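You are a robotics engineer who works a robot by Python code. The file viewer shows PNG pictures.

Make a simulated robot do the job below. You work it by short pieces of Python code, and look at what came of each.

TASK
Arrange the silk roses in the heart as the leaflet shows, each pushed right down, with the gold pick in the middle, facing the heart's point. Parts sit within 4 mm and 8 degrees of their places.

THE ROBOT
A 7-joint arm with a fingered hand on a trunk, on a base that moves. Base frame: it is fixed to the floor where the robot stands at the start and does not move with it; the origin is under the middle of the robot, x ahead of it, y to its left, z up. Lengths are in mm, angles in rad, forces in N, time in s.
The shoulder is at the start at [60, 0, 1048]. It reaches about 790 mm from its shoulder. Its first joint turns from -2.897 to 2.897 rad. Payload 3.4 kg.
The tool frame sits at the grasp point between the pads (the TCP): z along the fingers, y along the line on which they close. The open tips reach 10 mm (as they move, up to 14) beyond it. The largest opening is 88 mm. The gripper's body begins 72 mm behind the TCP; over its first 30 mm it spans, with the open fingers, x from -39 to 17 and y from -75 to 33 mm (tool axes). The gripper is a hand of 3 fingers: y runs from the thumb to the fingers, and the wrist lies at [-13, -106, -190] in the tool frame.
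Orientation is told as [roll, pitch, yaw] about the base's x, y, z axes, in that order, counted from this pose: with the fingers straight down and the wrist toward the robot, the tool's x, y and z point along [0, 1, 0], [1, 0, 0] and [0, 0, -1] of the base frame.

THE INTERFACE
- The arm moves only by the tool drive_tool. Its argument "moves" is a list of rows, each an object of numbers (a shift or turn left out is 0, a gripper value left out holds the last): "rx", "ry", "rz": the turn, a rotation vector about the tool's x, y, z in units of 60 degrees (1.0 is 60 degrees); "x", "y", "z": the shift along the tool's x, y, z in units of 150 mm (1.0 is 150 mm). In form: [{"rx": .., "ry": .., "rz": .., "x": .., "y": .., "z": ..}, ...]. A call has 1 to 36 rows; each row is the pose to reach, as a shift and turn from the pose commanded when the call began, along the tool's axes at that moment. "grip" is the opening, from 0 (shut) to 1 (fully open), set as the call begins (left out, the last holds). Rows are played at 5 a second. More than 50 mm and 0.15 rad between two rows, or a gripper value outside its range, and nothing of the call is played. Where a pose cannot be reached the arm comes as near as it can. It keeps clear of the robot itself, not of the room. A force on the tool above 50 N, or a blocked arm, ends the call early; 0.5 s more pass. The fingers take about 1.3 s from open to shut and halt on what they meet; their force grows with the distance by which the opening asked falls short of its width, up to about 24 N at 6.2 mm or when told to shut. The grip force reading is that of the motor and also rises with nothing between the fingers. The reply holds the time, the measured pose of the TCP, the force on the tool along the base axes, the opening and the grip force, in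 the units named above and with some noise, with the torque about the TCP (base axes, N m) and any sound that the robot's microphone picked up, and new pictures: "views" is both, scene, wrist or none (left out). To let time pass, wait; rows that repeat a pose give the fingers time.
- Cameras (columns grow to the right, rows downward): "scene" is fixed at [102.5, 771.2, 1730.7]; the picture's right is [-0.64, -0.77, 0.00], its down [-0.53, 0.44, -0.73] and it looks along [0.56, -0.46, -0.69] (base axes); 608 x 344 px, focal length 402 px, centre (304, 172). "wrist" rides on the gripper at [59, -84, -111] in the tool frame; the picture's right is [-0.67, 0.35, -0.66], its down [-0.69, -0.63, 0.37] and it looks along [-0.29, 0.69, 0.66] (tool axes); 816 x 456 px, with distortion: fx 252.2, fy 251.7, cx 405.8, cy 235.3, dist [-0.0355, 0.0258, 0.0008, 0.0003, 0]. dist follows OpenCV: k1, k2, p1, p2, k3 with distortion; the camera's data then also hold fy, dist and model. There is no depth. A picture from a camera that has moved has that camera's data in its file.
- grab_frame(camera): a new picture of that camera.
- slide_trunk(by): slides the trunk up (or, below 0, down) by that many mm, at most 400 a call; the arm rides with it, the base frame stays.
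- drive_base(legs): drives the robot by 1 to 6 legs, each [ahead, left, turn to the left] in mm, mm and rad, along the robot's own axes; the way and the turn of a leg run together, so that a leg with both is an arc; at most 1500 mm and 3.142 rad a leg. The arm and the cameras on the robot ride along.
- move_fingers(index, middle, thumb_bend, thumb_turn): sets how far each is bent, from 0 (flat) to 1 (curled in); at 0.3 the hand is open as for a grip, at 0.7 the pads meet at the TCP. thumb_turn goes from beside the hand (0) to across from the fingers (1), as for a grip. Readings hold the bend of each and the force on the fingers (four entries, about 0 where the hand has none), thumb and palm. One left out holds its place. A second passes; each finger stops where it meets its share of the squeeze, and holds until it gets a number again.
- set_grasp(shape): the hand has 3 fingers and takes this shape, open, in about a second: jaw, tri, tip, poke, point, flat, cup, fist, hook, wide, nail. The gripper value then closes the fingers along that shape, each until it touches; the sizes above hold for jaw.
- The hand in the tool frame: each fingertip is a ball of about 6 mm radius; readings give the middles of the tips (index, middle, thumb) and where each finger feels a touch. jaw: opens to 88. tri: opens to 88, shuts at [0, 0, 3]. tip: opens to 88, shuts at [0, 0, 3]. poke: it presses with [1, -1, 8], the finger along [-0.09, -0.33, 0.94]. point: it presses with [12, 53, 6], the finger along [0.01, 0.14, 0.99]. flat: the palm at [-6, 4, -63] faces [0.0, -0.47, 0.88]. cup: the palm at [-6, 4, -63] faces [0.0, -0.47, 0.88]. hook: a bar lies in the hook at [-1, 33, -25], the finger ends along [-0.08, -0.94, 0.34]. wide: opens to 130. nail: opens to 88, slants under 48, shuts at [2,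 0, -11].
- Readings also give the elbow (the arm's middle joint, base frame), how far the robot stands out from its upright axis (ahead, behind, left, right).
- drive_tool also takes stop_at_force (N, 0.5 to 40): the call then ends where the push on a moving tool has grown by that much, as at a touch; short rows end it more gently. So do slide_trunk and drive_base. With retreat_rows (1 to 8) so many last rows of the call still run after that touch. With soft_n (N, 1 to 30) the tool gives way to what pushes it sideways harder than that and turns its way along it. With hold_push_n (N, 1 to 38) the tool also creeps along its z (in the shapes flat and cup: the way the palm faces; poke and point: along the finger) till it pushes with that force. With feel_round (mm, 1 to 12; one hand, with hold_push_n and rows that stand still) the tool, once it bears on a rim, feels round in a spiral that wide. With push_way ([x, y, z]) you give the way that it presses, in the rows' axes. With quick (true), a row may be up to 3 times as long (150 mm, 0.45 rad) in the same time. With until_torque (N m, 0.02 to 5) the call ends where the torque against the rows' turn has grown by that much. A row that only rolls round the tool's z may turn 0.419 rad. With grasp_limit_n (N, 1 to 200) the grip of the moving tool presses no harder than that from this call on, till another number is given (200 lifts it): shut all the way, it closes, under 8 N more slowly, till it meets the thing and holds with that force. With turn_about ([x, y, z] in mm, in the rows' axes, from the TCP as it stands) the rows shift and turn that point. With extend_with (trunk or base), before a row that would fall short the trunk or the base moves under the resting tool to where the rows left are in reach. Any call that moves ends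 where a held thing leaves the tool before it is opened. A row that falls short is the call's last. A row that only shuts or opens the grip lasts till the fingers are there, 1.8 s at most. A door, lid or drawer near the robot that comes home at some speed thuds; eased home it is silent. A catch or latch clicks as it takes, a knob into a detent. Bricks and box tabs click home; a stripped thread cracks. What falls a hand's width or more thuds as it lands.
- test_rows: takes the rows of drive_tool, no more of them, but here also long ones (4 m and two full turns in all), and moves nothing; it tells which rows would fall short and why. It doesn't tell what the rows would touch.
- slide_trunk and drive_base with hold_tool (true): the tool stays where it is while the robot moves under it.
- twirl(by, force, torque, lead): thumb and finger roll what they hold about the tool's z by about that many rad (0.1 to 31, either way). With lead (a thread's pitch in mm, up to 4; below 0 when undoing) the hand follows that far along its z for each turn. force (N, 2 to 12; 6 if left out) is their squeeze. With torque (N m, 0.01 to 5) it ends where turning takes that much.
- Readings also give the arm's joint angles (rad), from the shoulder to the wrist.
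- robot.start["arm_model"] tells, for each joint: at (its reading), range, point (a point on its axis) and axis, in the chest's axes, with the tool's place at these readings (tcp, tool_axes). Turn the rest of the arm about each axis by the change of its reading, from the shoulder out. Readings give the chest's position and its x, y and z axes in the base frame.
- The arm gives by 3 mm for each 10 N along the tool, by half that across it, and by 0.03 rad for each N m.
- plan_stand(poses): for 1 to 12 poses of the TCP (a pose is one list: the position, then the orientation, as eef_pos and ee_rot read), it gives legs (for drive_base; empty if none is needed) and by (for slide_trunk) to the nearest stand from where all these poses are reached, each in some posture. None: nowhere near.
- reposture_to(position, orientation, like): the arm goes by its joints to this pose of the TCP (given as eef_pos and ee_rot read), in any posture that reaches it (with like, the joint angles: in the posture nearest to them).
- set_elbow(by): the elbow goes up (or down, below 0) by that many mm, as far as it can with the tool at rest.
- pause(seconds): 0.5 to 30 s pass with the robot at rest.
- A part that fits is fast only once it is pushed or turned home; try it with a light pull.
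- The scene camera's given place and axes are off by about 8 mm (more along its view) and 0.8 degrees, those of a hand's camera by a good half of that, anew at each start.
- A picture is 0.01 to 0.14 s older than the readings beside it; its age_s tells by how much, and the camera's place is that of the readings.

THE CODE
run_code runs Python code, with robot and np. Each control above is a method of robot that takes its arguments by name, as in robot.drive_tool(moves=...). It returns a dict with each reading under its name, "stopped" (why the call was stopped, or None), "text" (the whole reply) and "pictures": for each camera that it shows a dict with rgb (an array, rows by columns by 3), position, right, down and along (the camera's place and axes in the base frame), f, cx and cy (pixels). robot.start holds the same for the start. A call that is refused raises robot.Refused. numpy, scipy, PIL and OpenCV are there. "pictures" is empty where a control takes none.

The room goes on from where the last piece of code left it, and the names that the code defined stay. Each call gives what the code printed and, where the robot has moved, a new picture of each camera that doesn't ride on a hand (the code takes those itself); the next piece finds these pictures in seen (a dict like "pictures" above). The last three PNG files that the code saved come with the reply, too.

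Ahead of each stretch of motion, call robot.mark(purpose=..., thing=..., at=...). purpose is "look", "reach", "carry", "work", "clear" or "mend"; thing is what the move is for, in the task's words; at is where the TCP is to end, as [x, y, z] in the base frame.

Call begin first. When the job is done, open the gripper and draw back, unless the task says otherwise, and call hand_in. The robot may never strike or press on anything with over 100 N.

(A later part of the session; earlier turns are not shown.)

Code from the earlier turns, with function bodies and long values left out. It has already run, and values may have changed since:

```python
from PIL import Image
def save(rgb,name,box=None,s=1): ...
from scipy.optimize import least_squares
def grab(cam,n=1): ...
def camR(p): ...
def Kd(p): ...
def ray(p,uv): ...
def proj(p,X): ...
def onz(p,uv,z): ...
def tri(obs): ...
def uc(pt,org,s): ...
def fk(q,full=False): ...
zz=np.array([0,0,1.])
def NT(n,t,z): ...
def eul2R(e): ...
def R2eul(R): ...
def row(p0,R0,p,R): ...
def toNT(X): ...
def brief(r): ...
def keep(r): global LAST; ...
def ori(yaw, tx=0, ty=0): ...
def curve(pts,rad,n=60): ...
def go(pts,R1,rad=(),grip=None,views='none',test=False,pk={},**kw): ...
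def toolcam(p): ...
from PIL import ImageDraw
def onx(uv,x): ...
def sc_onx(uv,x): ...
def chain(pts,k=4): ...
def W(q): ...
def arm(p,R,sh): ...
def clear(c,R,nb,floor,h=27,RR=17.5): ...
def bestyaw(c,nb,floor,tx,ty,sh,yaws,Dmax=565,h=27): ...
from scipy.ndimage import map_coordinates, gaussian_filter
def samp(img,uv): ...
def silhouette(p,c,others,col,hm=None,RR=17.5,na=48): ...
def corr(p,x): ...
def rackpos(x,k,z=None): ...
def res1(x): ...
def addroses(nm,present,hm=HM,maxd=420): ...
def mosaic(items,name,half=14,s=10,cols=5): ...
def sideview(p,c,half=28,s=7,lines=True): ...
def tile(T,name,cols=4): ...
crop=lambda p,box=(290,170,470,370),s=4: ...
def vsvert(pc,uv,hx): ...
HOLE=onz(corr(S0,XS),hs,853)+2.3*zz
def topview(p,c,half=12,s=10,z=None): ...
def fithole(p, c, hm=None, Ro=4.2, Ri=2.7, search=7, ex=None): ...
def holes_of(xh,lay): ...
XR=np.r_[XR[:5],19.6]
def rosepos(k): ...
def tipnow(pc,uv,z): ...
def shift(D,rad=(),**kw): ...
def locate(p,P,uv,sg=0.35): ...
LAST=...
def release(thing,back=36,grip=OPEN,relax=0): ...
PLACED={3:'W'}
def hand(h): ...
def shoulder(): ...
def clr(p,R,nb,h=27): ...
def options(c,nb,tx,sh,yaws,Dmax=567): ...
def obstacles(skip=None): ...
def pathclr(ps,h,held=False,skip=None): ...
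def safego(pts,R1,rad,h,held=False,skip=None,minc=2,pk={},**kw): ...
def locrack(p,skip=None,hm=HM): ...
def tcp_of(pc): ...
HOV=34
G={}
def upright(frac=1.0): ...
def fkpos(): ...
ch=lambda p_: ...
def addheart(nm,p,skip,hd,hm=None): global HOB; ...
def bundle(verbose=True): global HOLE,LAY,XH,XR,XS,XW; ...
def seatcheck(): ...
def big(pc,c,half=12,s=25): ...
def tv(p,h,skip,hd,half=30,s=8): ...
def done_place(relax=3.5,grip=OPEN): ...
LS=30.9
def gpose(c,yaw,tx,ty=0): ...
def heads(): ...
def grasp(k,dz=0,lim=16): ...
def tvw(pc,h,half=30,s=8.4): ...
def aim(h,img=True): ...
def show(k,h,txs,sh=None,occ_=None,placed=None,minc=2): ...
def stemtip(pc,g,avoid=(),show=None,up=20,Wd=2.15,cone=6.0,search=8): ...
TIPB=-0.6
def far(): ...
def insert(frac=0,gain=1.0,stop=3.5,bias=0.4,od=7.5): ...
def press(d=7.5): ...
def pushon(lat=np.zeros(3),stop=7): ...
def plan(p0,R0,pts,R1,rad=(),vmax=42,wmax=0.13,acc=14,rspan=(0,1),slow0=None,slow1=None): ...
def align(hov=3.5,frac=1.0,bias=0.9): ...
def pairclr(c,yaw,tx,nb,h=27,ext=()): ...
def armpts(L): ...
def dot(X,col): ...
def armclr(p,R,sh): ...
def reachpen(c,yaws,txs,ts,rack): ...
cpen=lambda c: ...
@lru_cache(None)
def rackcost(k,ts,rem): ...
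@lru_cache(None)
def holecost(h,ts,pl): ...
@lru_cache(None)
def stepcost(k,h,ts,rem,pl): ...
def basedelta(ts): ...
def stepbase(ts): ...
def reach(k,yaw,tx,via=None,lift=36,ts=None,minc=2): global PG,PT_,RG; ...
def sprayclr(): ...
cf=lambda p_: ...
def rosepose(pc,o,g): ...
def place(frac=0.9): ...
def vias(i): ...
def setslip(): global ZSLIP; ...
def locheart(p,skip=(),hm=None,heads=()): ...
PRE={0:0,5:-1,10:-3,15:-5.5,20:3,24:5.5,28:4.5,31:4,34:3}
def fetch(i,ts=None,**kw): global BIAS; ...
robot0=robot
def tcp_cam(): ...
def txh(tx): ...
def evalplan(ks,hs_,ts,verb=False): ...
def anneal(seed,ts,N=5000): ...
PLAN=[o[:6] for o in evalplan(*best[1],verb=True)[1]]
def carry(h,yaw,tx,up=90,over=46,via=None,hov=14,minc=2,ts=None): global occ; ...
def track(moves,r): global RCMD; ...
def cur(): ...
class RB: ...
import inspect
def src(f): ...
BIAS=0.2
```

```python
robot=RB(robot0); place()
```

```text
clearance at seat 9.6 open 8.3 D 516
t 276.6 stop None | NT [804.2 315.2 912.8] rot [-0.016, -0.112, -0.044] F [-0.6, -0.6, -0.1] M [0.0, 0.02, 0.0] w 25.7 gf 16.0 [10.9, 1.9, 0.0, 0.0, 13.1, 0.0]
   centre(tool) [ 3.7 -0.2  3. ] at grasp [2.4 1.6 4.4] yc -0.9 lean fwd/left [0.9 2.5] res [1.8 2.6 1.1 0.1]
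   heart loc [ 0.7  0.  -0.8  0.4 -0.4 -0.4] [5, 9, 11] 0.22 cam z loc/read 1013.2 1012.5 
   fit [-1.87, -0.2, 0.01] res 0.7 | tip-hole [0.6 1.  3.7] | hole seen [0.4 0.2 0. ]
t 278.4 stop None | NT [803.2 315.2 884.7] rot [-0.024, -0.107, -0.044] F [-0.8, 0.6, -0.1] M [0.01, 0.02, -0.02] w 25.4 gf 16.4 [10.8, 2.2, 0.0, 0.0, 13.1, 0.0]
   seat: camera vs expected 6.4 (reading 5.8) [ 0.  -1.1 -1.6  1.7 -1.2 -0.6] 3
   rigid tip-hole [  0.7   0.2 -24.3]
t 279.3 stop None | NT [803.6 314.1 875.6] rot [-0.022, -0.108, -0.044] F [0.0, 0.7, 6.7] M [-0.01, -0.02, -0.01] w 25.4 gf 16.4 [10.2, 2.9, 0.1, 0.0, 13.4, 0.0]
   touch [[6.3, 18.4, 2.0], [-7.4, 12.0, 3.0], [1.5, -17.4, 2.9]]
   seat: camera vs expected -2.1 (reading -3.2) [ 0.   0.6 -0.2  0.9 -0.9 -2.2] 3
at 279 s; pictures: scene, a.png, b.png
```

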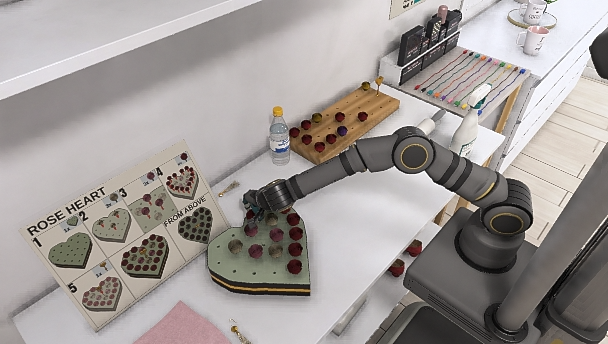

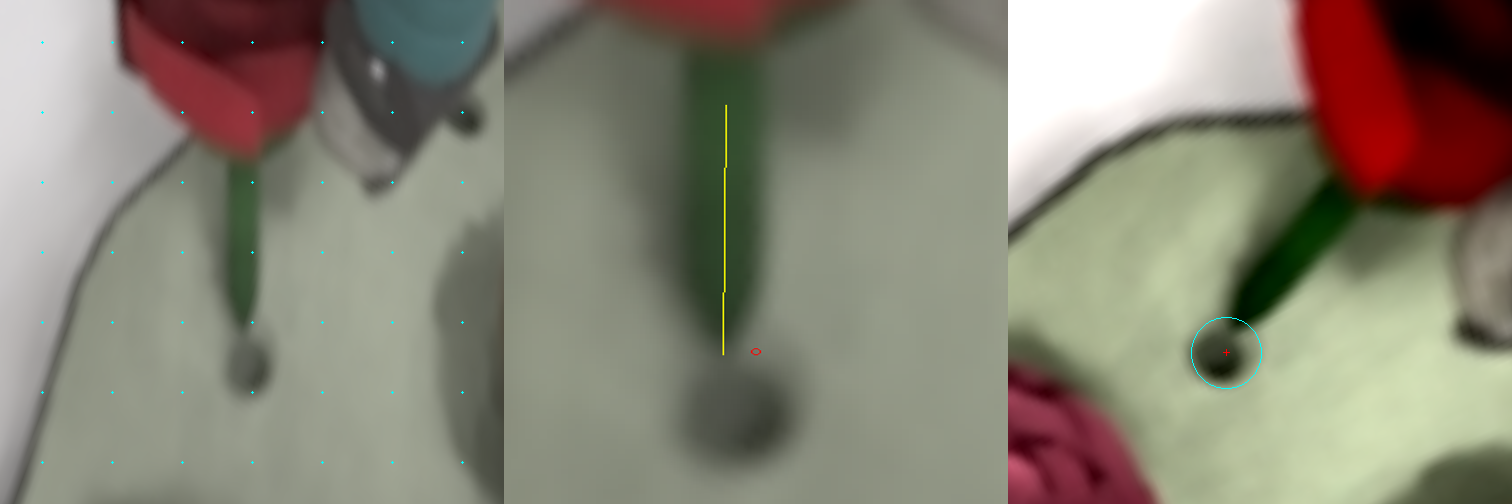

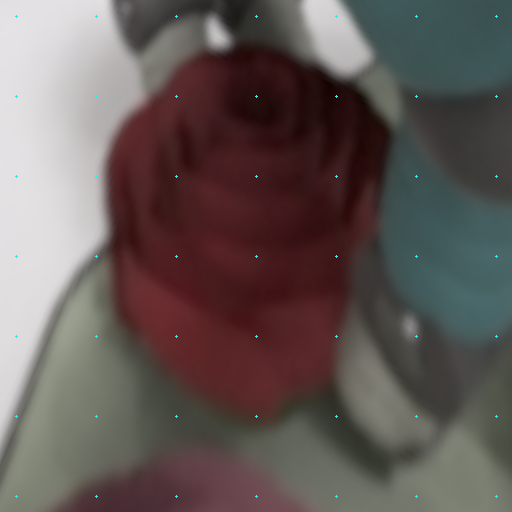

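```python
robot=RB(robot0); done_place(relax=3.5,grip=0.43)
```

```text
t 281.0 stop None | NT [799.  315.4 910.2] rot [-0.023, -0.107, -0.042] F [-0.7, 0.1, 0.3] M [0.01, 0.01, -0.01] w 38.1 gf 0.1 [0.0, 0.0, 0.0, 0.0, 0.1, 0.0]
   after [ 0.5 -1.5  0.7  2.  -0.3 -0.7] 3 0.23
at 281 s; pictures: scene, b.png
```

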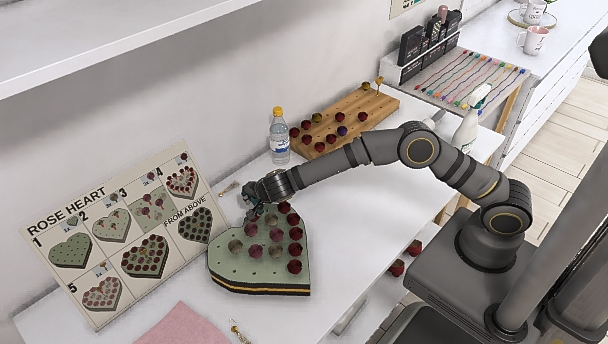

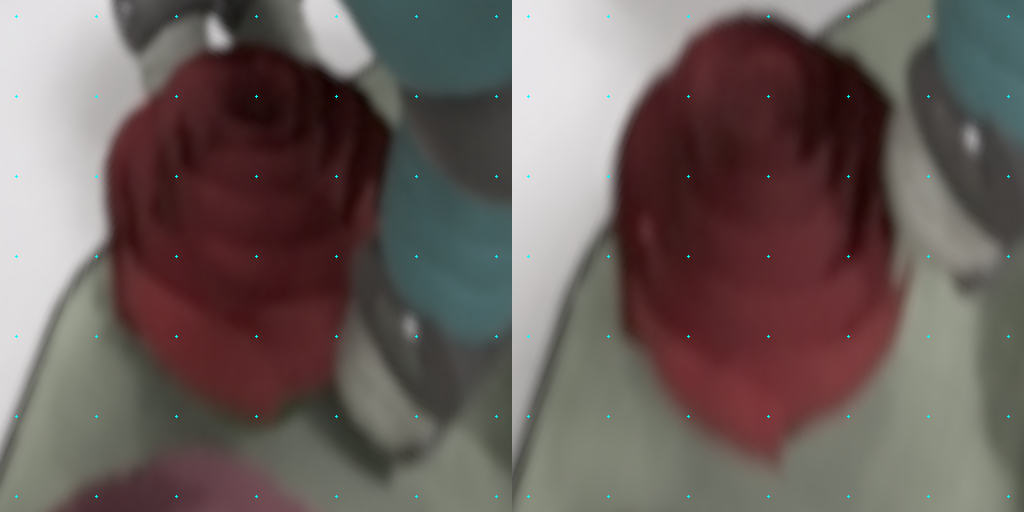

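```python
robot=RB(robot0); fetch(1)
```

```text
rows 14 clear ((17.4, 0.0), 335, 538)
t 285.0 stop None | NT [935.8 -41.1 893.4] rot [0.002, -0.171, -0.481] F [0.6, 0.3, -0.1] M [-0.03, -0.02, 0.03] w 40.9 gf 0.1 [0.1, 0.1, 0.1, 0.0, 0.0, 0.1]
   q [0.12, 1.04, 0.34, 0.96, 1.96, -0.74, -1.82]
   loc [-0.9 -0.3  0.1  0.5 -0.4 -0.2] 0.44 5 tcp err cam [ 1.4  3.2 -0.7] read [ 0.1  2.8 -0.5] fk [0.9 2.1 0.7] rot [ 3.2  4.2 -5.9] elbow [ 518.6  -17.6 1149.7] spray 308
t 286.3 stop None | NT [941.  -48.2 860.7] rot [0.002, -0.171, -0.481] F [-0.6, 0.2, -0.4] M [0.02, -0.03, 0.01] w 40.9 gf 0.2 [0.1, 0.1, 0.1, 0.0, 0.1, 0.0]
t 287.7 stop None | NT [940.7 -47.9 860.8] rot [0.002, -0.171, -0.481] F [-1.3, 0.9, -0.4] M [0.01, -0.02, 0.01] w 30.5 gf 12.5 [6.4, 2.8, 0.1, 0.0, 11.3, 0.1]
   tips [[5.9, 19.5, 3.0], [-9.2, 20.0, 2.5], [0.4, -23.2, 2.4]]
   loc [-1.  -0.4  0.2  0.7 -0.4  0.1] 1.41 4 c0 [-1.  -1.9  4. ] cam z loc/read 956.2 956.1 955.7 955.8
rows 22 clear ((15.8, 0.0), 328, 543)
t 293.4 stop None | NT [638.9 398.8 923.3] rot [-0.004, -0.121, 0.125] F [0.3, -0.3, 0.4] M [-0.02, 0.0, 0.0] w 28.0 gf 15.9 [9.8, 5.4, 0.1, 0.1, 13.9, 0.0]
   q [-0.56, 0.68, 0.62, 1.57, 1.8, -1.02, -1.34]
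   centre(tool) [-0.8 -0.9  2.8] at grasp [-1.  -1.9  4. ] yc -0.9 lean fwd/left [-1.6 -1.2] res [0.1 0.1 0.  0. ]
   heart loc [-0.2  0.3  0.3 -0.2 -0.5 -0.7] [9, 15, 16, 17, 18] 0.1 cam z loc/read 1023.6 1022.9 
   fit [-0.52, 3.62, -0.04] res 0.8 | tip-hole [-0.8 -2.3 14.7] | hole seen [-0.1  0.1  0. ]
at 293 s; pictures: scene, a.png
```

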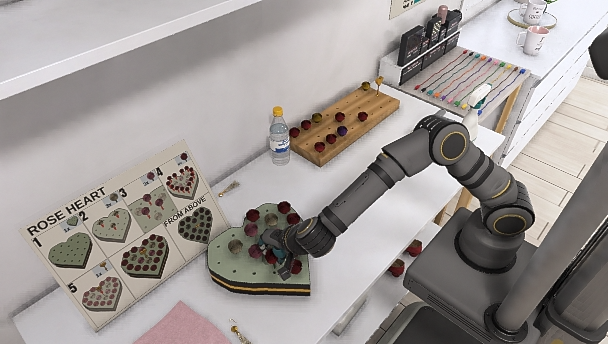

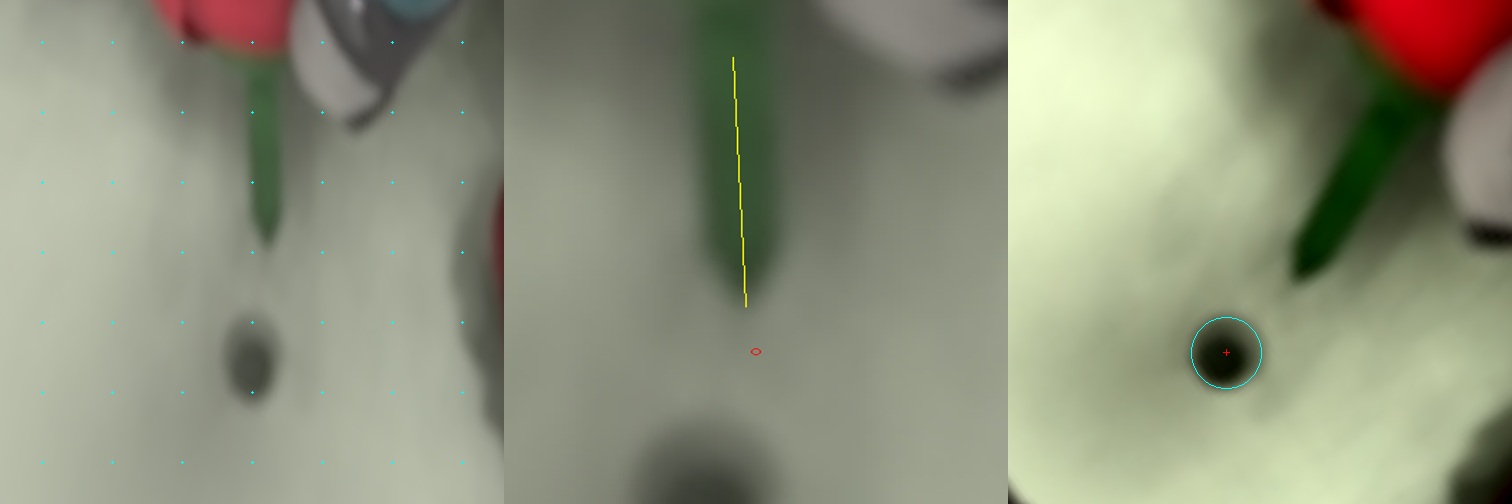

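```python
robot=RB(robot0); place()
```

```text
clearance at seat 8.6 open 7.7 D 446
t 294.4 stop None | NT [639.4 399.8 913. ] rot [0.021, -0.148, 0.122] F [1.1, -0.9, -0.5] M [0.01, 0.0, 0.01] w 28.0 gf 16.2 [9.6, 5.4, 0.1, 0.0, 13.9, 0.0]
   centre(tool) [-0.9 -0.9  2.8] at grasp [-1.  -1.9  4. ] yc -0.9 lean fwd/left [ 0.3 -1.2] res [0. 0. 0. 0.]
   heart loc [ 0.8 -0.1  0.7 -0.3  0.4 -0. ] [9, 15, 16, 17] 0.12 cam z loc/read 1011.1 1011.4 
   fit [-0.01, 0.4, 0.0] res 0.7 | tip-hole [0.9 0.3 3.5] | hole seen [-0.5 -0.1  0. ]
t 296.2 stop None | NT [638.5 399.5 883.8] rot [0.021, -0.148, 0.122] F [-1.2, 0.6, 0.4] M [0.02, -0.04, 0.0] w 28.0 gf 16.0 [9.6, 5.3, 0.1, 0.0, 14.4, 0.0]
   seat: camera vs expected 6.0 (reading 5.2) [ 0.2  0.   0.1  0.1  0.  -0.2] 3
   rigid tip-hole [  0.4  -0.2 -24.7]
t 297.2 stop None | NT [638.8 400.4 876.3] rot [0.024, -0.153, 0.121] F [-1.8, 0.1, 11.8] M [-0.02, 0.03, -0.02] w 28.5 gf 16.1 [9.9, 5.9, 0.0, 0.0, 16.5, 0.0]
   touch [[3.6, 18.0, 2.2], [-7.3, 15.7, 1.7], [-1.3, -19.1, 3.0]]
   seat: camera vs expected -2.2 (reading -2.6) [ 1.7 -0.9  0.4  0.1  0.5  0.1] 3
at 297 s; pictures: scene, a.png, b.png
```

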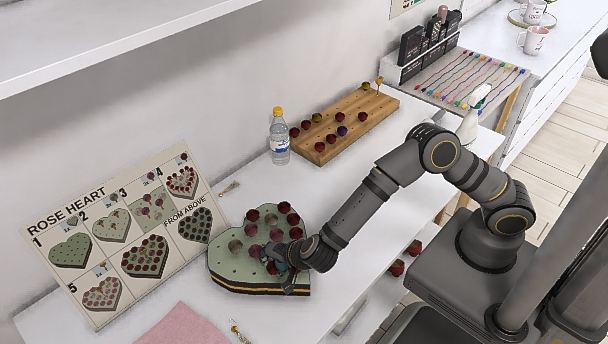

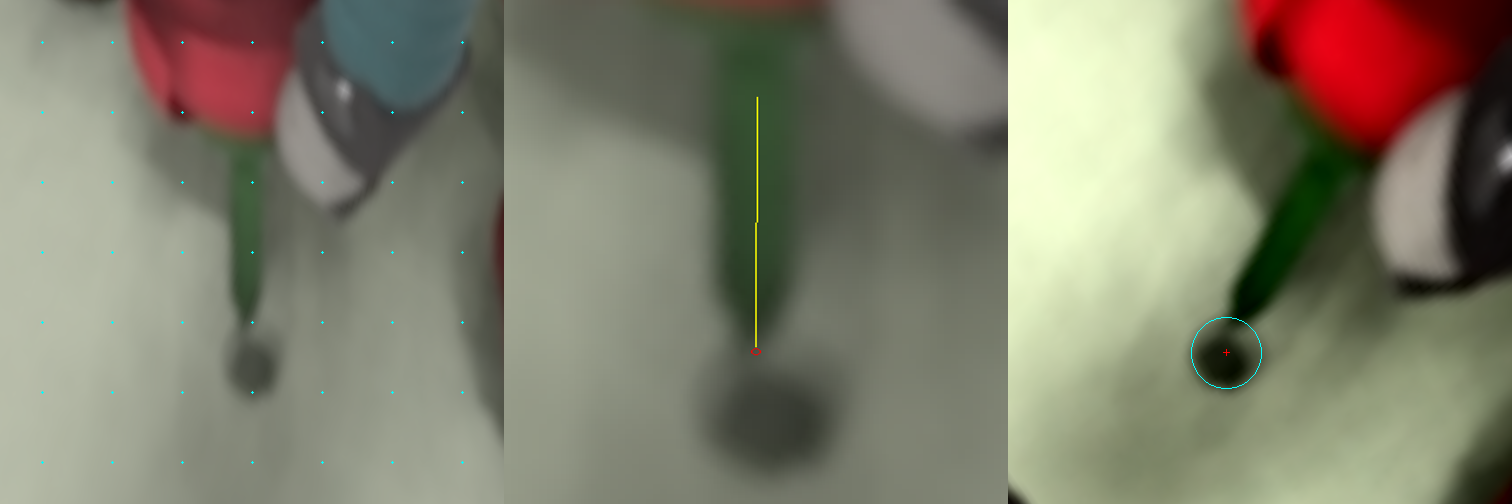

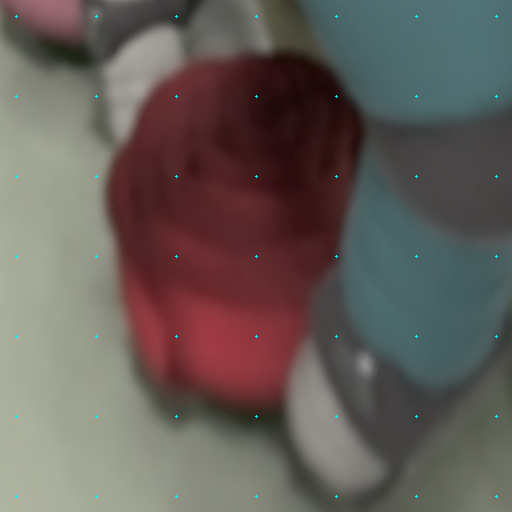

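```python
robot=RB(robot0); done_place(relax=4.5,grip=0.43); fetch(2)
```

```text
t 298.8 stop None | NT [633.7 398.4 911.1] rot [0.02, -0.15, 0.122] F [0.4, 1.2, -0.1] M [0.03, 0.02, 0.01] w 37.5 gf 0.0 [0.0, 0.1, 0.0, 0.0, 0.1, 0.1]
   after [-0.5  0.4  0.1 -0.3 -0.6 -0.5] 3 0.17
rows 18 clear ((0.3, 14.0), 314, 535)
Traceback (most recent call last):
  File "code108", line 1, in <module>
    robot=RB(robot0); done_place(relax=4.5,grip=0.43); fetch(2)
                                                       ~~~~~^^^
  File "code93", line 15, in fetch
    reach(k,yr,tx,via=vr,ts=ts); grasp(k); setslip(); carry(h,yh,tx+PRE[tx],via=vc,**kw)
    ~~~~~^^^^^^^^^^^^^^^^^^^^^^
  File "code81", line 15, in reach
    r=safego(pts+[b+(p-ph)*[.05,.05,0],ph],RG,rad+[(90,30)],27,pk=dict(rspan=(0.04,0.92)),grip=OPEN,minc=minc)
  File "code42", line 24, in safego
    assert c[0][0]>=minc and (c[1]>20 or c[1]==-99),'clearance'
           ^^^^^^^^^^^^^^^^^^^^^^^^^^^^^^^^^^^^^^^^
AssertionError: clearance
at 299 s; pictures: scene, b.png
```

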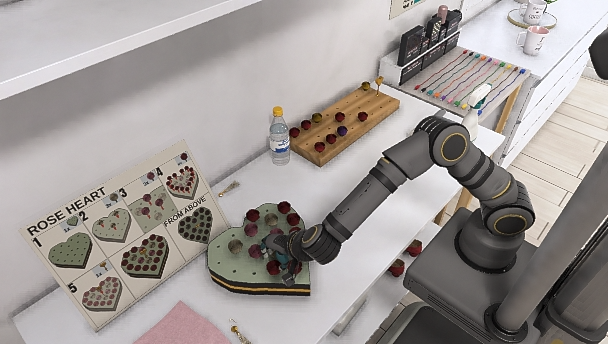

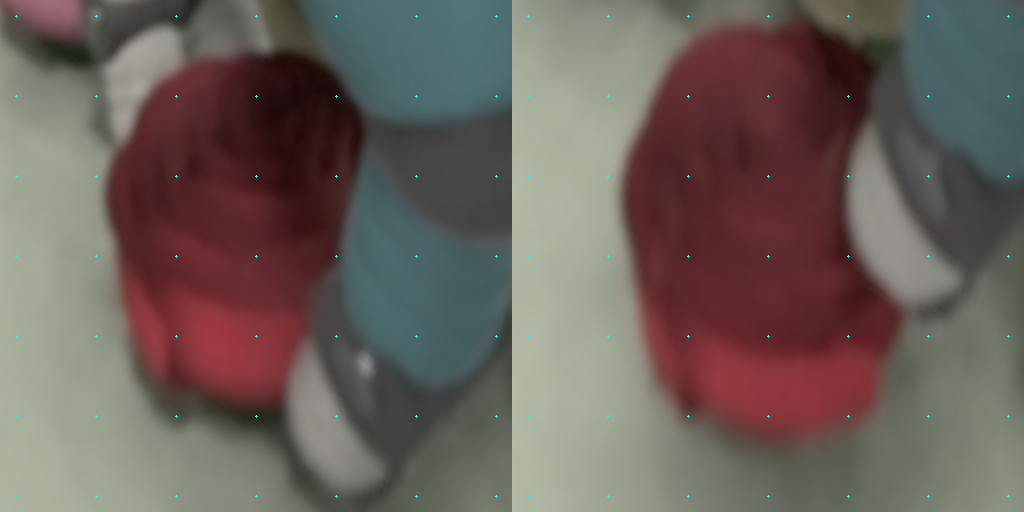

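```python
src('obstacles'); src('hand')
def worst(ps,h,held=False,skip=None):
    H=hand(h); O=obstacles(skip); out=[]
    for i,(p,R) in enumerate(ps):
        X=np.c_[p+H[:,:3]@R.T,H[:,3]]
        D=np.linalg.norm(X[:,None,:3]-O[None,:,:3],axis=2)-X[:,3:4]-O[:,3]
        a,b=np.unravel_index(D.argmin(),D.shape); print(i,toNT(p),round(D.min(),1),'hand',H[a],'obs',toNT(O[b,:3]),O[b,3])
def reachplan(k,yaw,tx,via,lift=36,rspan=(0.04,0.92)):
    PG,RG=gpose(rosepos(k),yaw,tx); ph=PG-HOV*RG[:,2]; p,R=cur()
    a=p+zz*lift-R[:,2]*10+(ph-p)*[.06,.06,0]; b=ph-RG[:,2]*22+zz*8
    ps=plan(p,R,[a,via,b+(p-ph)*[.05,.05,0],ph],RG,[(30,90),120,(90,30)],rspan=rspan)
    return [(p,R)]+ps+[(PG,RG)]
ps=reachplan((2,0),-15,24,vias(2)[0]); worst(ps[10:],27,skip=(2,0))
show((2,0),9,[20,24,28])
```

```text
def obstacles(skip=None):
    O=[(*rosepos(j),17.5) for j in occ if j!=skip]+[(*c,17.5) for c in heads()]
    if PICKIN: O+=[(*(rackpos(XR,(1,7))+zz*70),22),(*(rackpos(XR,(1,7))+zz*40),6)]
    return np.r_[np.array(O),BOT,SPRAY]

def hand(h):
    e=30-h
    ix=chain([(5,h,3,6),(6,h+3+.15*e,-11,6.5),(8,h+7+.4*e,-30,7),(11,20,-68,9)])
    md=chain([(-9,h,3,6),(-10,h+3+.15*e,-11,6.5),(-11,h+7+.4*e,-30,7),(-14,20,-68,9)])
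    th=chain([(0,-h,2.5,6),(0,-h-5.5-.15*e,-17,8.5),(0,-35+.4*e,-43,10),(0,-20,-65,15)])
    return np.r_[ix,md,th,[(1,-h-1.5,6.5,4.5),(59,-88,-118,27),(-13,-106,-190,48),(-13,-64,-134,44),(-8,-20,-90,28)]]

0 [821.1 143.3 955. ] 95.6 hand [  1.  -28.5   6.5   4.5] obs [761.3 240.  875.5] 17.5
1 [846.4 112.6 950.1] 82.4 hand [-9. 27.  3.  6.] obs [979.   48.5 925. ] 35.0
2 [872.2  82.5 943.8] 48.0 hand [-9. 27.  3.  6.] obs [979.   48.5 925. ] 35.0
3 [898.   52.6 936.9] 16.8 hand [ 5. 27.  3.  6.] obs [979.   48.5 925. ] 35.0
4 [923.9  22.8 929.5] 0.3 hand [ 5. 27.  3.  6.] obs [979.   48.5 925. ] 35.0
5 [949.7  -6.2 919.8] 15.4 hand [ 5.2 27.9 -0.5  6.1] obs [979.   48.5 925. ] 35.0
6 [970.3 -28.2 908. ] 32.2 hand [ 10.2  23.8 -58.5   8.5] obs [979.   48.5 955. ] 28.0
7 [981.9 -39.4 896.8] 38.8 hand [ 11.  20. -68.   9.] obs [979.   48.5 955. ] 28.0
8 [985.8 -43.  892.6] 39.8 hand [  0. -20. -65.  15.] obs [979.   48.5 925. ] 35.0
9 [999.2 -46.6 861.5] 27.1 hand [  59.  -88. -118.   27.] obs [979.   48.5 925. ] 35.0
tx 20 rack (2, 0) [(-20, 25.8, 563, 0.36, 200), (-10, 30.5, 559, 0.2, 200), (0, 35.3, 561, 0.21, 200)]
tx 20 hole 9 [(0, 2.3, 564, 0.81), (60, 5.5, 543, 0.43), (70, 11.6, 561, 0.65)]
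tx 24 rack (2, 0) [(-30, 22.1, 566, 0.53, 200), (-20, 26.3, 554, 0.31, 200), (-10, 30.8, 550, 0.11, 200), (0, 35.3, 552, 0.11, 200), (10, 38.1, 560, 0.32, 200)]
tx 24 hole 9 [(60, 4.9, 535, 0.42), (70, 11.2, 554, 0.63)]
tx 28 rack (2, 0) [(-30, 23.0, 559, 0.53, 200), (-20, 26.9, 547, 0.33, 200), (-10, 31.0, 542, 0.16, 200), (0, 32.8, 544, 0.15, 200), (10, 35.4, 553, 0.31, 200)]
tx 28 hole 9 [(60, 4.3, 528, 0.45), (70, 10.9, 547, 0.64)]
at 299 s; pictures: none, as the robot has not moved
```

```python
robot=RB(robot0)
def fetch(i,ts=None,vr=None,vc=None,**kw):
    k,h,_,tx,yr,yh=PLAN[i]; a,b=vias(i); vr=a if vr is None else vr; vc=b if vc is None else vc
    reach(k,yr,tx,via=vr,ts=ts); grasp(k); setslip()
    global BIAS; BIAS=0.5 if tx>=20 else 0.2
    carry(h,yh,tx+PRE[tx],via=vc,**kw)
print({h:toNT(HOLE[h]).round().tolist() for h in (0,5,9,15,16,17,11)})
vr=NT(850,-30,965)
ps=reachplan((2,0),-18,24,vr); c=pathclr(ps[:-1],27); print(c)
assert c[0][0]>15
PLAN[2]=((2,0),9,0,24,-18,65)
fetch(2,vr=vr,vc=NT(830,-25,990))
```

```text
{0: [804.0, 269.0, 856.0], 5: [806.0, 394.0, 856.0], 9: [807.0, 444.0, 856.0], 15: [766.0, 475.0, 856.0], 16: [716.0, 464.0, 856.0], 17: [675.0, 434.0, 856.0], 11: [722.0, 358.0, 856.0]}
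((19.3, 0.0), 319, 537)
rows 20 clear ((19.3, 0.0), 319, 537)
t 303.3 stop None | NT [987.4 -43.5 893.1] rot [-0.003, -0.414, -0.187] F [0.8, -0.5, 0.6] M [0.03, 0.03, 0.01] w 40.8 gf 0.0 [0.0, 0.0, 0.0, 0.0, 0.1, 0.0]
   q [0.12, 1.1, 0.22, 0.96, 1.57, -0.36, -1.6]
   loc [-2.3  0.1  0.7 -0.2 -0.3  0.7] 0.44 7 tcp err cam [ 0.5  0.2 -1.2] read [ 1.3 -1.2  0.5] fk [-0.4 -1.4 -2. ] rot [ 5.  -0.4 -2.6] elbow [ 524.   -23.3 1133.4] spray 299
t 304.7 stop None | NT [999.  -47.6 861.2] rot [0.0, -0.414, -0.187] F [-0.5, 0.2, -0.3] M [0.02, -0.02, 0.01] w 40.8 gf 0.0 [0.0, 0.1, 0.1, 0.0, 0.1, 0.0]
t 306.9 stop None | NT [999.1 -47.6 861.5] rot [-0.001, -0.415, -0.187] F [-0.7, -0.1, -0.3] M [0.02, -0.03, 0.02] w 28.9 gf 15.8 [9.0, 3.3, 0.0, 0.0, 12.7, 0.1]
   tips [[5.2, 21.8, 3.0], [-9.3, 19.4, 2.1], [-1.1, -21.5, 2.3]]
   loc [-1.4 -1.2  0.4  1.  -0.2  0.1] 0.85 8 c0 [-0.4 -1.7  3.9] cam z loc/read 928.7 928.5 928.7 928.8
rows 23 clear ((22.2, 0.0), 309, 554)
t 312.7 stop None | NT [805.2 445.6 924.9] rot [-0.001, -0.514, 1.256] F [0.3, -0.1, 0.2] M [0.0, -0.03, 0.0] w 28.6 gf 16.1 [9.0, 3.1, 0.0, 0.0, 12.6, 0.0]
   q [-0.09, 1.25, 0.95, 1.0, 0.12, 0.24, -1.14]
   centre(tool) [1.3 0.2 2.9] at grasp [-0.4 -1.7  3.9] yc -0.1 lean fwd/left [-5.8  1. ] res [1.2 1.9 0.5 0.3]
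   heart loc [-0.2  0.8 -1.4 -0.6 -0.2 -0. ] [5, 15, 16] 0.13 cam z loc/read 979.3 979.8 
   fit [1.25, -5.2, -0.04] res 6.2 | tip-hole [-4.7 -2.5 15.8] | hole seen [0.1 0.3 0. ]
at 313 s; pictures: scene, a.png
```

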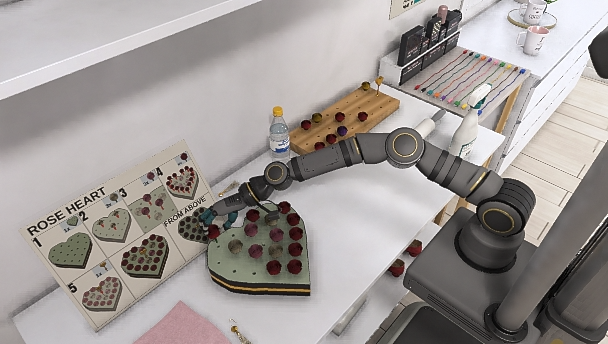

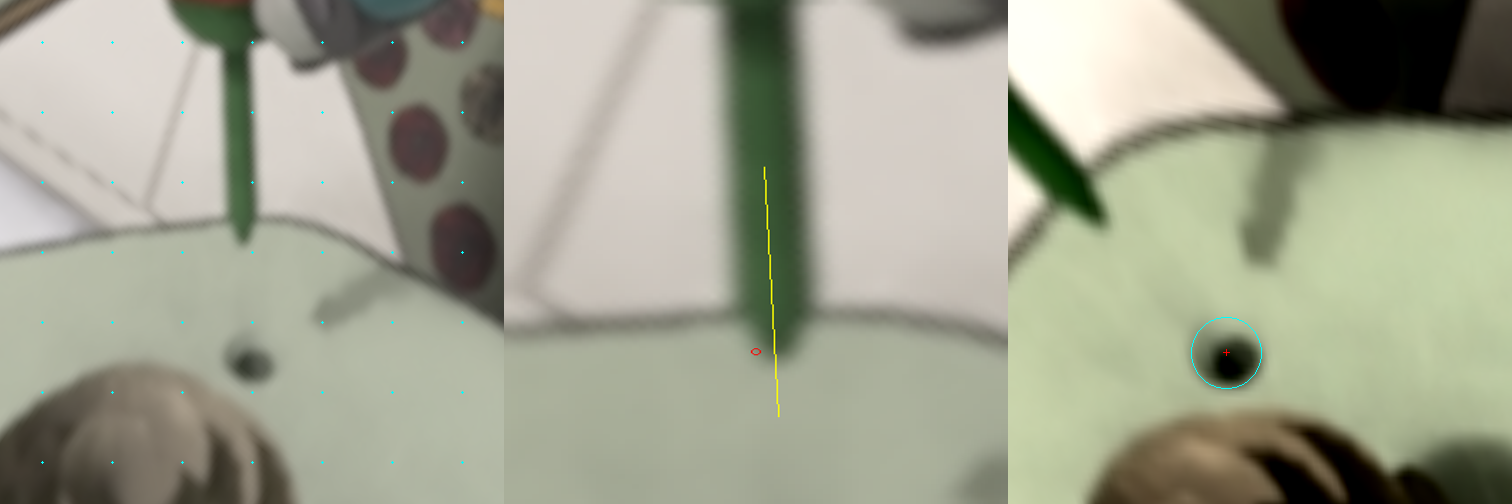

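```python
stemtip1=stemtip
def stemtip2(pc,g,avoid=(),show=None,up=20,Wd=2.15,cone=6.0,search=8,init=None,ch=0):
    v=g-pc['position']; h=np.cross(v,zz); h/=np.linalg.norm(h)
    a=np.arange(-14,14.01,0.4); b=np.arange(-12,28.01,0.4); A,B=np.meshgrid(a,b)
    X=g+A[...,None]*h+B[...,None]*zz; uv=proj(pc,X).reshape(*A.shape,2); I=samp(pc['rgb'],uv); Y=I[...,ch]
    sx=np.linalg.norm(uv[30,36]-uv[30,35])/0.4; sy=np.linalg.norm(uv[31,35]-uv[30,35])/0.4
    def alpha(x):
        s=(B-x[1]); d=A-x[0]-x[2]*s; w=Wd*np.clip(s/cone+0.15,0,1)*(s>0)
        return gaussian_filter(np.clip((w-abs(d))/0.4+0.5,0,1)*np.clip(s/0.4+0.5,0,1),(1.15/sy/0.4,1.15/sx/0.4))
    if init is None:
        o=stemtip1(pc,g,search=search); init=(o[1][0],o[1][1])
        if o[2]>3: init=(o[1][0],0)
    x0,y0=init
    L=Y[:,(A[0]>x0-6)&(A[0]<x0-4)].mean(1,keepdims=True); Rr=Y[:,(A[0]>x0+4)&(A[0]<x0+6)].mean(1,keepdims=True)
    bg=L+(Rr-L)*(A-x0+5)/10
    m=(abs(A-x0)<4.5)&(B>y0-5)&(B<y0+up); y=(Y-bg)[m]
    def f(x):
        al=alpha(x)[m]; Bb=B[m]-y0
        M=np.c_[al,al*Bb/10]; t=y+al*bg[m]; w=np.ones(len(y))
        for _ in range(3):
            co=np.linalg.lstsq(M*w[:,None],t*w,rcond=None)[0]; r=M@co-t; w=1/np.sqrt(1+(r/6)**2)
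        return r/4
    s=least_squares(f,[x0+.01,y0+.01,0.001],loss='soft_l1',x_scale=[1,1,0.05],jac=lambda x:np.stack([(f(x+e)-f(x-e))/(2*e.sum()) for e in np.diag([.1,.1,.005])],1))
    x=s.x.copy(); x[1]+=TIPB; P=g+x[0]*h+x[1]*zz
    if show is not None:
        im=Image.fromarray((255*(I[::-1]/255).clip(0,1)**0.8).astype(np.uint8)).resize((len(a)*5,len(b)*5),Image.BICUBIC); d=ImageDraw.Draw(im)
        T=lambda p,q:((p-a[0])/0.4*5+2.5,(b[-1]-q)/0.4*5+2.5)
        d.line([T(x[0],x[1]),T(x[0]+x[2]*up,x[1]+up)],fill='yellow'); u=T(0,0); d.ellipse([u[0]-3,u[1]-3,u[0]+3,u[1]+3],outline='red'); show.append(im)
    return proj(pc,[P])[0],x,np.sqrt(np.mean(s.fun**2))*4
def stemtip(pc,g,avoid=(),show=None,**kw):
    s1=[]; o=stemtip1(pc,g,avoid,show=s1,**kw)
    if o[2]>2.2:
        s1=[]; o=stemtip2(pc,g,avoid,show=s1,**kw); print('   (second fit)')
    if show is not None: show+=s1
    return o
G['tipc']=camR(G['pc']).T@(rackpos(XR,G['k'])-LS*zz-G['pc']['position'])
aim(9); print(TIPB)
```

```text
(second fit)
   centre(tool) [1.2 0.2 2.9] at grasp [-0.4 -1.7  3.9] yc -0.1 lean fwd/left [-1.3 -1. ] res [1.2 1.7 0.4 0.3]
   heart loc [-0.2  0.8 -1.4 -0.7 -0.2  0. ] [5, 15, 16] 0.13 cam z loc/read 979.3 979.8 
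   fit [1.3, -1.85, -0.04] res 5.2 | tip-hole [-1.3  0.3 15.5] | hole seen [0.1 0.3 0. ]
-0.6
at 313 s; pictures: a.png
```

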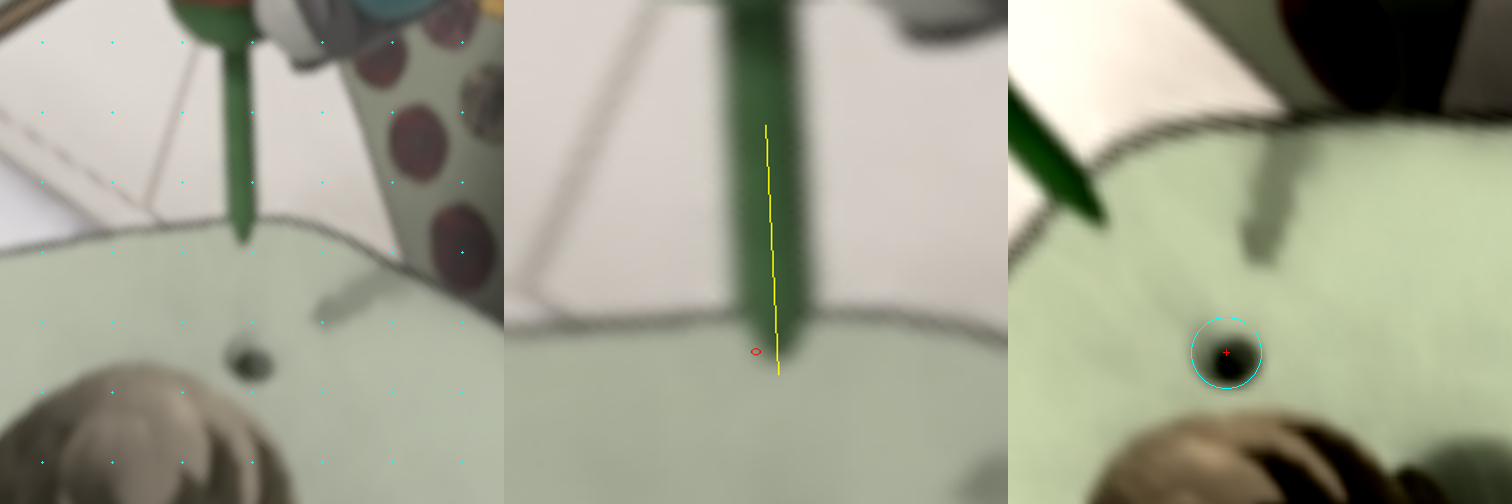

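```python
robot=RB(robot0); align(frac=0.8,bias=BIAS)
```

```text
clearance at seat 9.2 open 8.7 D 536
t 313.9 stop None | NT [808.  443.1 912.4] rot [0.018, -0.533, 1.245] F [0.1, 0.3, 0.8] M [0.01, -0.04, -0.01] w 28.6 gf 16.0 [9.0, 3.2, 0.1, 0.1, 12.6, 0.0]
   (second fit)
   centre(tool) [1.2 0.2 2.9] at grasp [-0.4 -1.7  3.9] yc -0.1 lean fwd/left [-0.8 -0.9] res [1.2 1.8 0.4 0.3]
   heart loc [-0.1 -0.8 -1.5  0.2 -0.3  0. ] [5, 16] 0.07 cam z loc/read 965.6 965.8 
   fit [0.05, -0.45, -0.02] res 16.0 | tip-hole [-0.  -0.9  3.6] | hole seen [0.4 0.3 0. ]
at 314 s; pictures: scene, a.png
```

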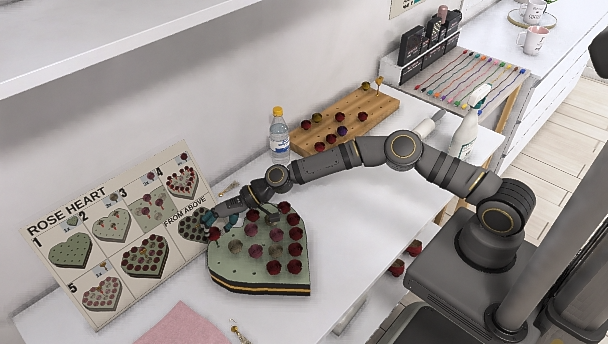

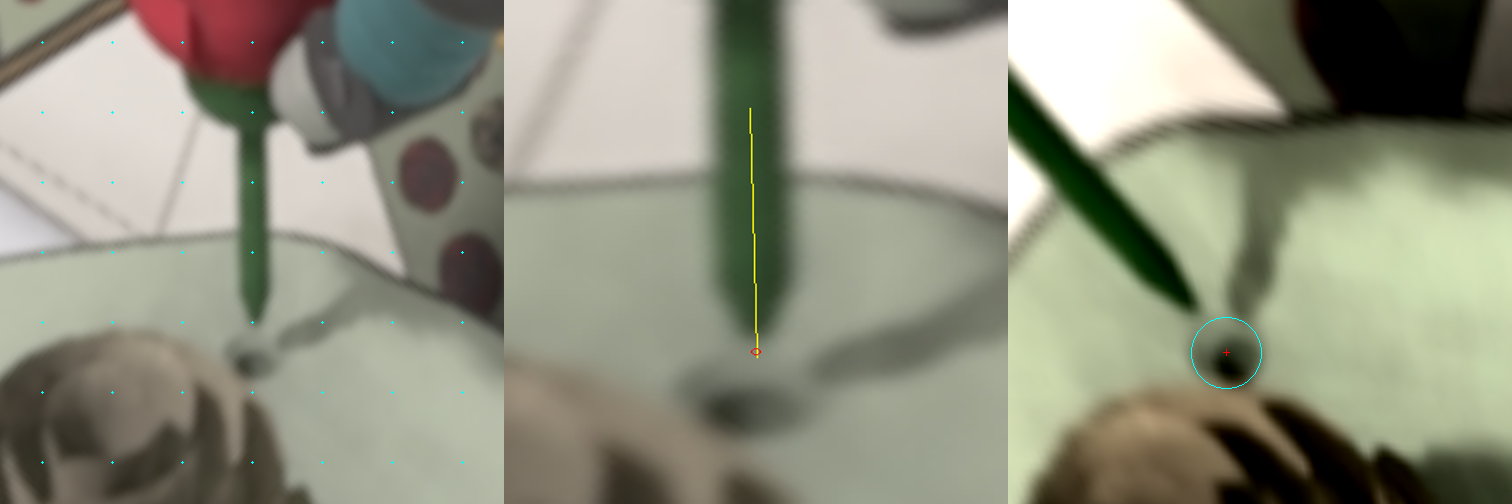

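```python
robot=RB(robot0); insert(frac=0.3,gain=0.85,stop=6.5,bias=0.3,od=6.8)
```

```text
t 316.3 stop None | NT [809.  445.  883.3] rot [0.018, -0.533, 1.245] F [-0.4, -2.6, 1.4] M [-0.05, 0.0, -0.01] w 28.5 gf 15.6 [8.8, 3.3, 0.1, 0.0, 13.2, 0.0]
   seat: camera vs expected 6.9 (reading 6.2) [0. 0. 0. 0. 0. 0.] 0
   rigid tip-hole [  1.4   0.  -24.9]
t 317.7 stop None | NT [808.2 442.8 876.3] rot [0.014, -0.547, 1.248] F [0.2, -2.9, 12.5] M [0.07, -0.01, 0.01] w 29.4 gf 16.0 [12.3, 5.7, 0.0, 0.0, 12.7, 0.0]
   touch [[4.9, 19.3, 3.7], [-8.2, 17.8, 3.9], [-0.2, -15.5, 2.1]]
   seat: camera vs expected -3.7 (reading -2.8) [0. 0. 0. 0. 0. 0.] 0
at 318 s; pictures: scene, b.png
```

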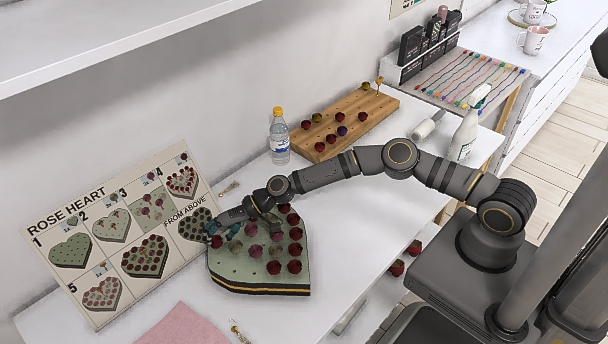

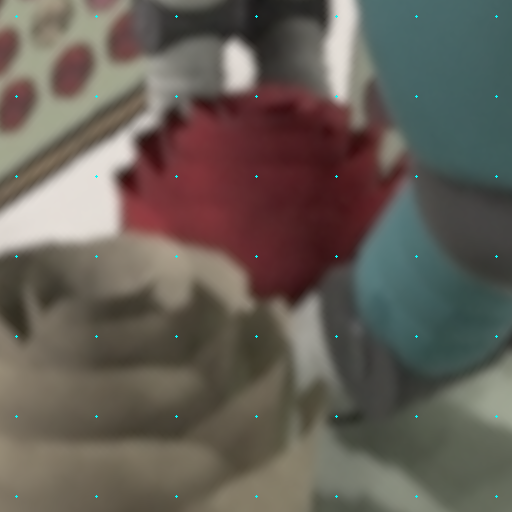

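```python
robot=RB(robot0); done_place(relax=4.5,grip=0.43); print(LAST['joint angles'])
save(G['Wr']['rgb'],'w.png') if False else None
Image.fromarray(G['Wr']['rgb'].clip(0,255).astype(np.uint8)).save('w.png')
show((0,4),17,[5,10,15])
```

```text
t 319.4 stop None | NT [800. 427. 905.] rot [0.017, -0.539, 1.247] F [0.4, -0.2, 0.1] M [0.03, 0.0, -0.02] w 37.0 gf 0.0 [0.0, 0.1, 0.0, 0.0, 0.1, 0.1]
   after [ 0.1  0.6  0.1 -0.2  0.1 -0.2] 1 0.03
[0.024, 1.314, 1.058, 1.122, 0.099, 0.18, -1.243]
tx 5 rack (0, 4) [(-60, 57.4, 563, 0.77, 200), (-50, 62.4, 552, 0.6, 192), (-40, 58.2, 546, 0.48, 178), (-30, 53.1, 545, 0.42, 163), (-20, 48.1, 548, 0.45, 147), (-10, 43.4, 555, 0.55, 131)]
tx 5 hole 17 [(-10, 3.1, 520, 0.97), (0, 7.2, 503, 0.8), (10, 8.3, 488, 0.63), (20, 3.9, 476, 0.47), (70, 2.7, 483, 0.45), (80, 6.9, 497, 0.6), (90, 11.7, 514, 0.77), (100, 7.1, 533, 0.95), (110, 2.9, 554, 1.14)]
tx 10 rack (0, 4) [(-60, 57.3, 551, 0.68, 200), (-50, 62.3, 539, 0.5, 197), (-40, 58.3, 532, 0.34, 181), (-30, 53.3, 530, 0.25, 163), (-20, 48.5, 533, 0.28, 144), (-10, 43.9, 541, 0.41, 127), (0, 39.9, 553, 0.59, 111)]
tx 10 hole 17 [(-10, 3.6, 515, 0.97), (0, 7.6, 494, 0.79), (10, 7.3, 477, 0.62), (20, 2.4, 463, 0.45), (80, 5.8, 486, 0.58), (90, 11.0, 505, 0.76), (100, 5.8, 526, 0.94)]
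tx 15 rack (0, 4) [(-70, 51.2, 559, 0.86, 200), (-60, 50.8, 541, 0.64, 200), (-50, 54.5, 527, 0.45, 200), (-40, 58.3, 519, 0.26, 183), (-30, 53.5, 516, 0.1, 162), (-20, 48.8, 519, 0.15, 141), (-10, 44.4, 528, 0.33, 121), (0, 40.5, 542, 0.53, 103), (10, 37.4, 560, 0.74, 88)]
tx 15 hole 17 [(-10, 4.4, 510, 0.99), (0, 8.2, 487, 0.81), (10, 6.4, 467, 0.64), (80, 4.8, 475, 0.59), (90, 10.2, 497, 0.77), (100, 4.6, 521, 0.95)]
at 319 s; pictures: scene, b.png, w.png
```

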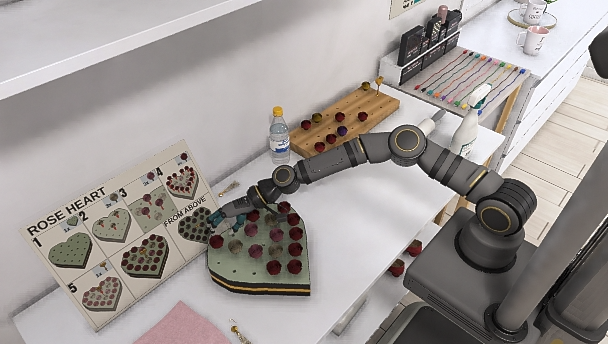

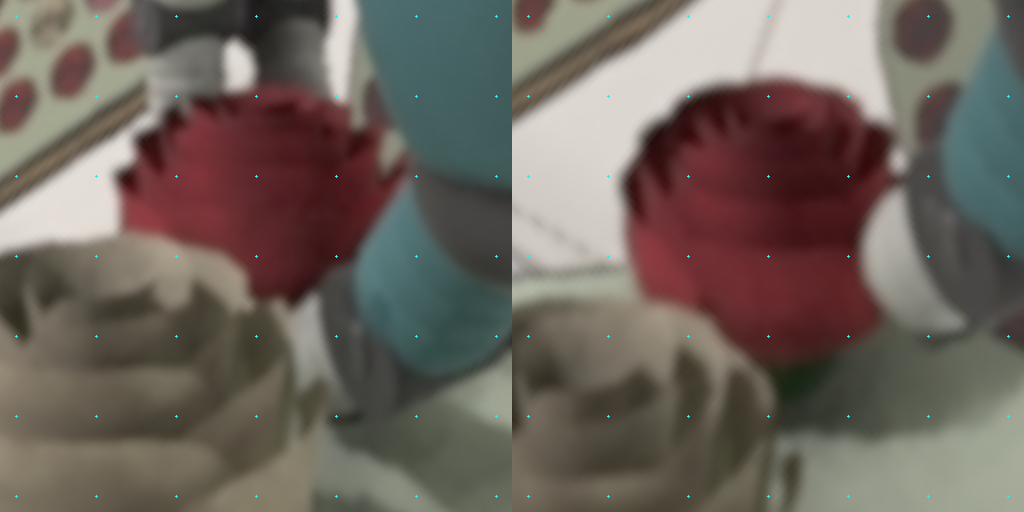

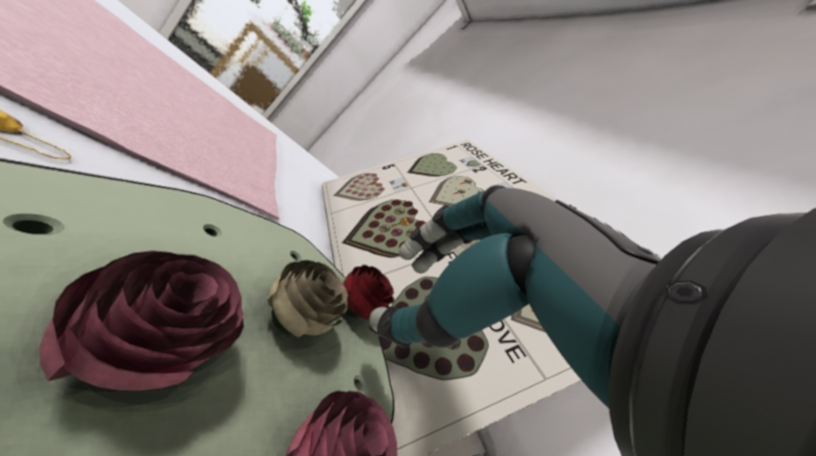

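```python
robot=RB(robot0); PLAN[3]=((0,4),17,0,10,-47,4); fetch(3)
```

```text
rows 22 clear ((12.5, 0.0), 200, 531)
t 324.1 stop None | NT [ 877.2 -283.1  894.9] rot [-0.003, -0.175, -0.69] F [0.1, -0.1, -0.8] M [0.06, -0.03, 0.0] w 40.2 gf 0.1 [0.0, 0.0, 0.0, 0.0, 0.0, 0.0]
   q [0.51, 0.99, 0.26, 1.03, 2.08, -0.56, -2.0]
   loc [-0.8 -1.7 -0.   0.1 -0.   0.4] 1.03 25 tcp err cam [2.3 1.5 1.1] read [0.7 0.1 1. ] fk [1.1 0.6 2.5] rot [-1.   0.7 -6. ] elbow [ 489.2 -107.7 1162.5] spray 190
t 325.5 stop None | NT [ 880.8 -287.9  859.9] rot [-0.003, -0.178, -0.688] F [0.0, 0.1, -1.0] M [0.02, 0.01, -0.03] w 40.2 gf 0.0 [0.0, 0.0, 0.1, 0.1, 0.1, 0.1]
t 326.9 stop None | NT [ 880.4 -287.4  859.5] rot [-0.002, -0.175, -0.689] F [-1.0, 0.7, -0.6] M [-0.01, 0.02, -0.05] w 30.4 gf 14.4 [7.3, 3.8, 0.1, 0.0, 12.7, 0.1]
   tips [[5.0, 20.4, 3.1], [-9.2, 20.6, 3.0], [0.0, -22.4, 2.0]]
   loc [-2.7 -0.9  1.3  0.3 -0.9 -0.7] 0.47 16 c0 [-2.2 -1.8  2.4] cam z loc/read 954.3 953.8 953.8 953.8
rows 27 clear ((24.6, 21.7), 192, 536)
t 333.0 stop None | NT [676.  436.1 922.2] rot [0.002, -0.126, 0.196] F [-0.5, -1.0, -0.2] M [0.01, 0.02, -0.01] w 28.1 gf 15.8 [8.7, 4.8, 0.1, 0.1, 13.6, 0.0]
   q [-0.58, 0.85, 0.64, 1.3, 1.76, -1.02, -1.52]
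   centre(tool) [-1.  -0.1  2. ] at grasp [-2.2 -1.8  2.4] yc -0.3 lean fwd/left [-0.5 -1.5] res [0.4 0.6 0.2 0. ]
   heart loc [ 0.2  0.8  0.5 -0.7  0.3 -0.1] [15, 16, 17] 0.14 cam z loc/read 1022.5 1021.6 
   fit [-1.79, 4.2, -0.03] res 0.8 | tip-hole [ 1.9 -1.  14.7] | hole seen [-0.1 -0.1  0. ]
at 333 s; pictures: scene, a.png
```

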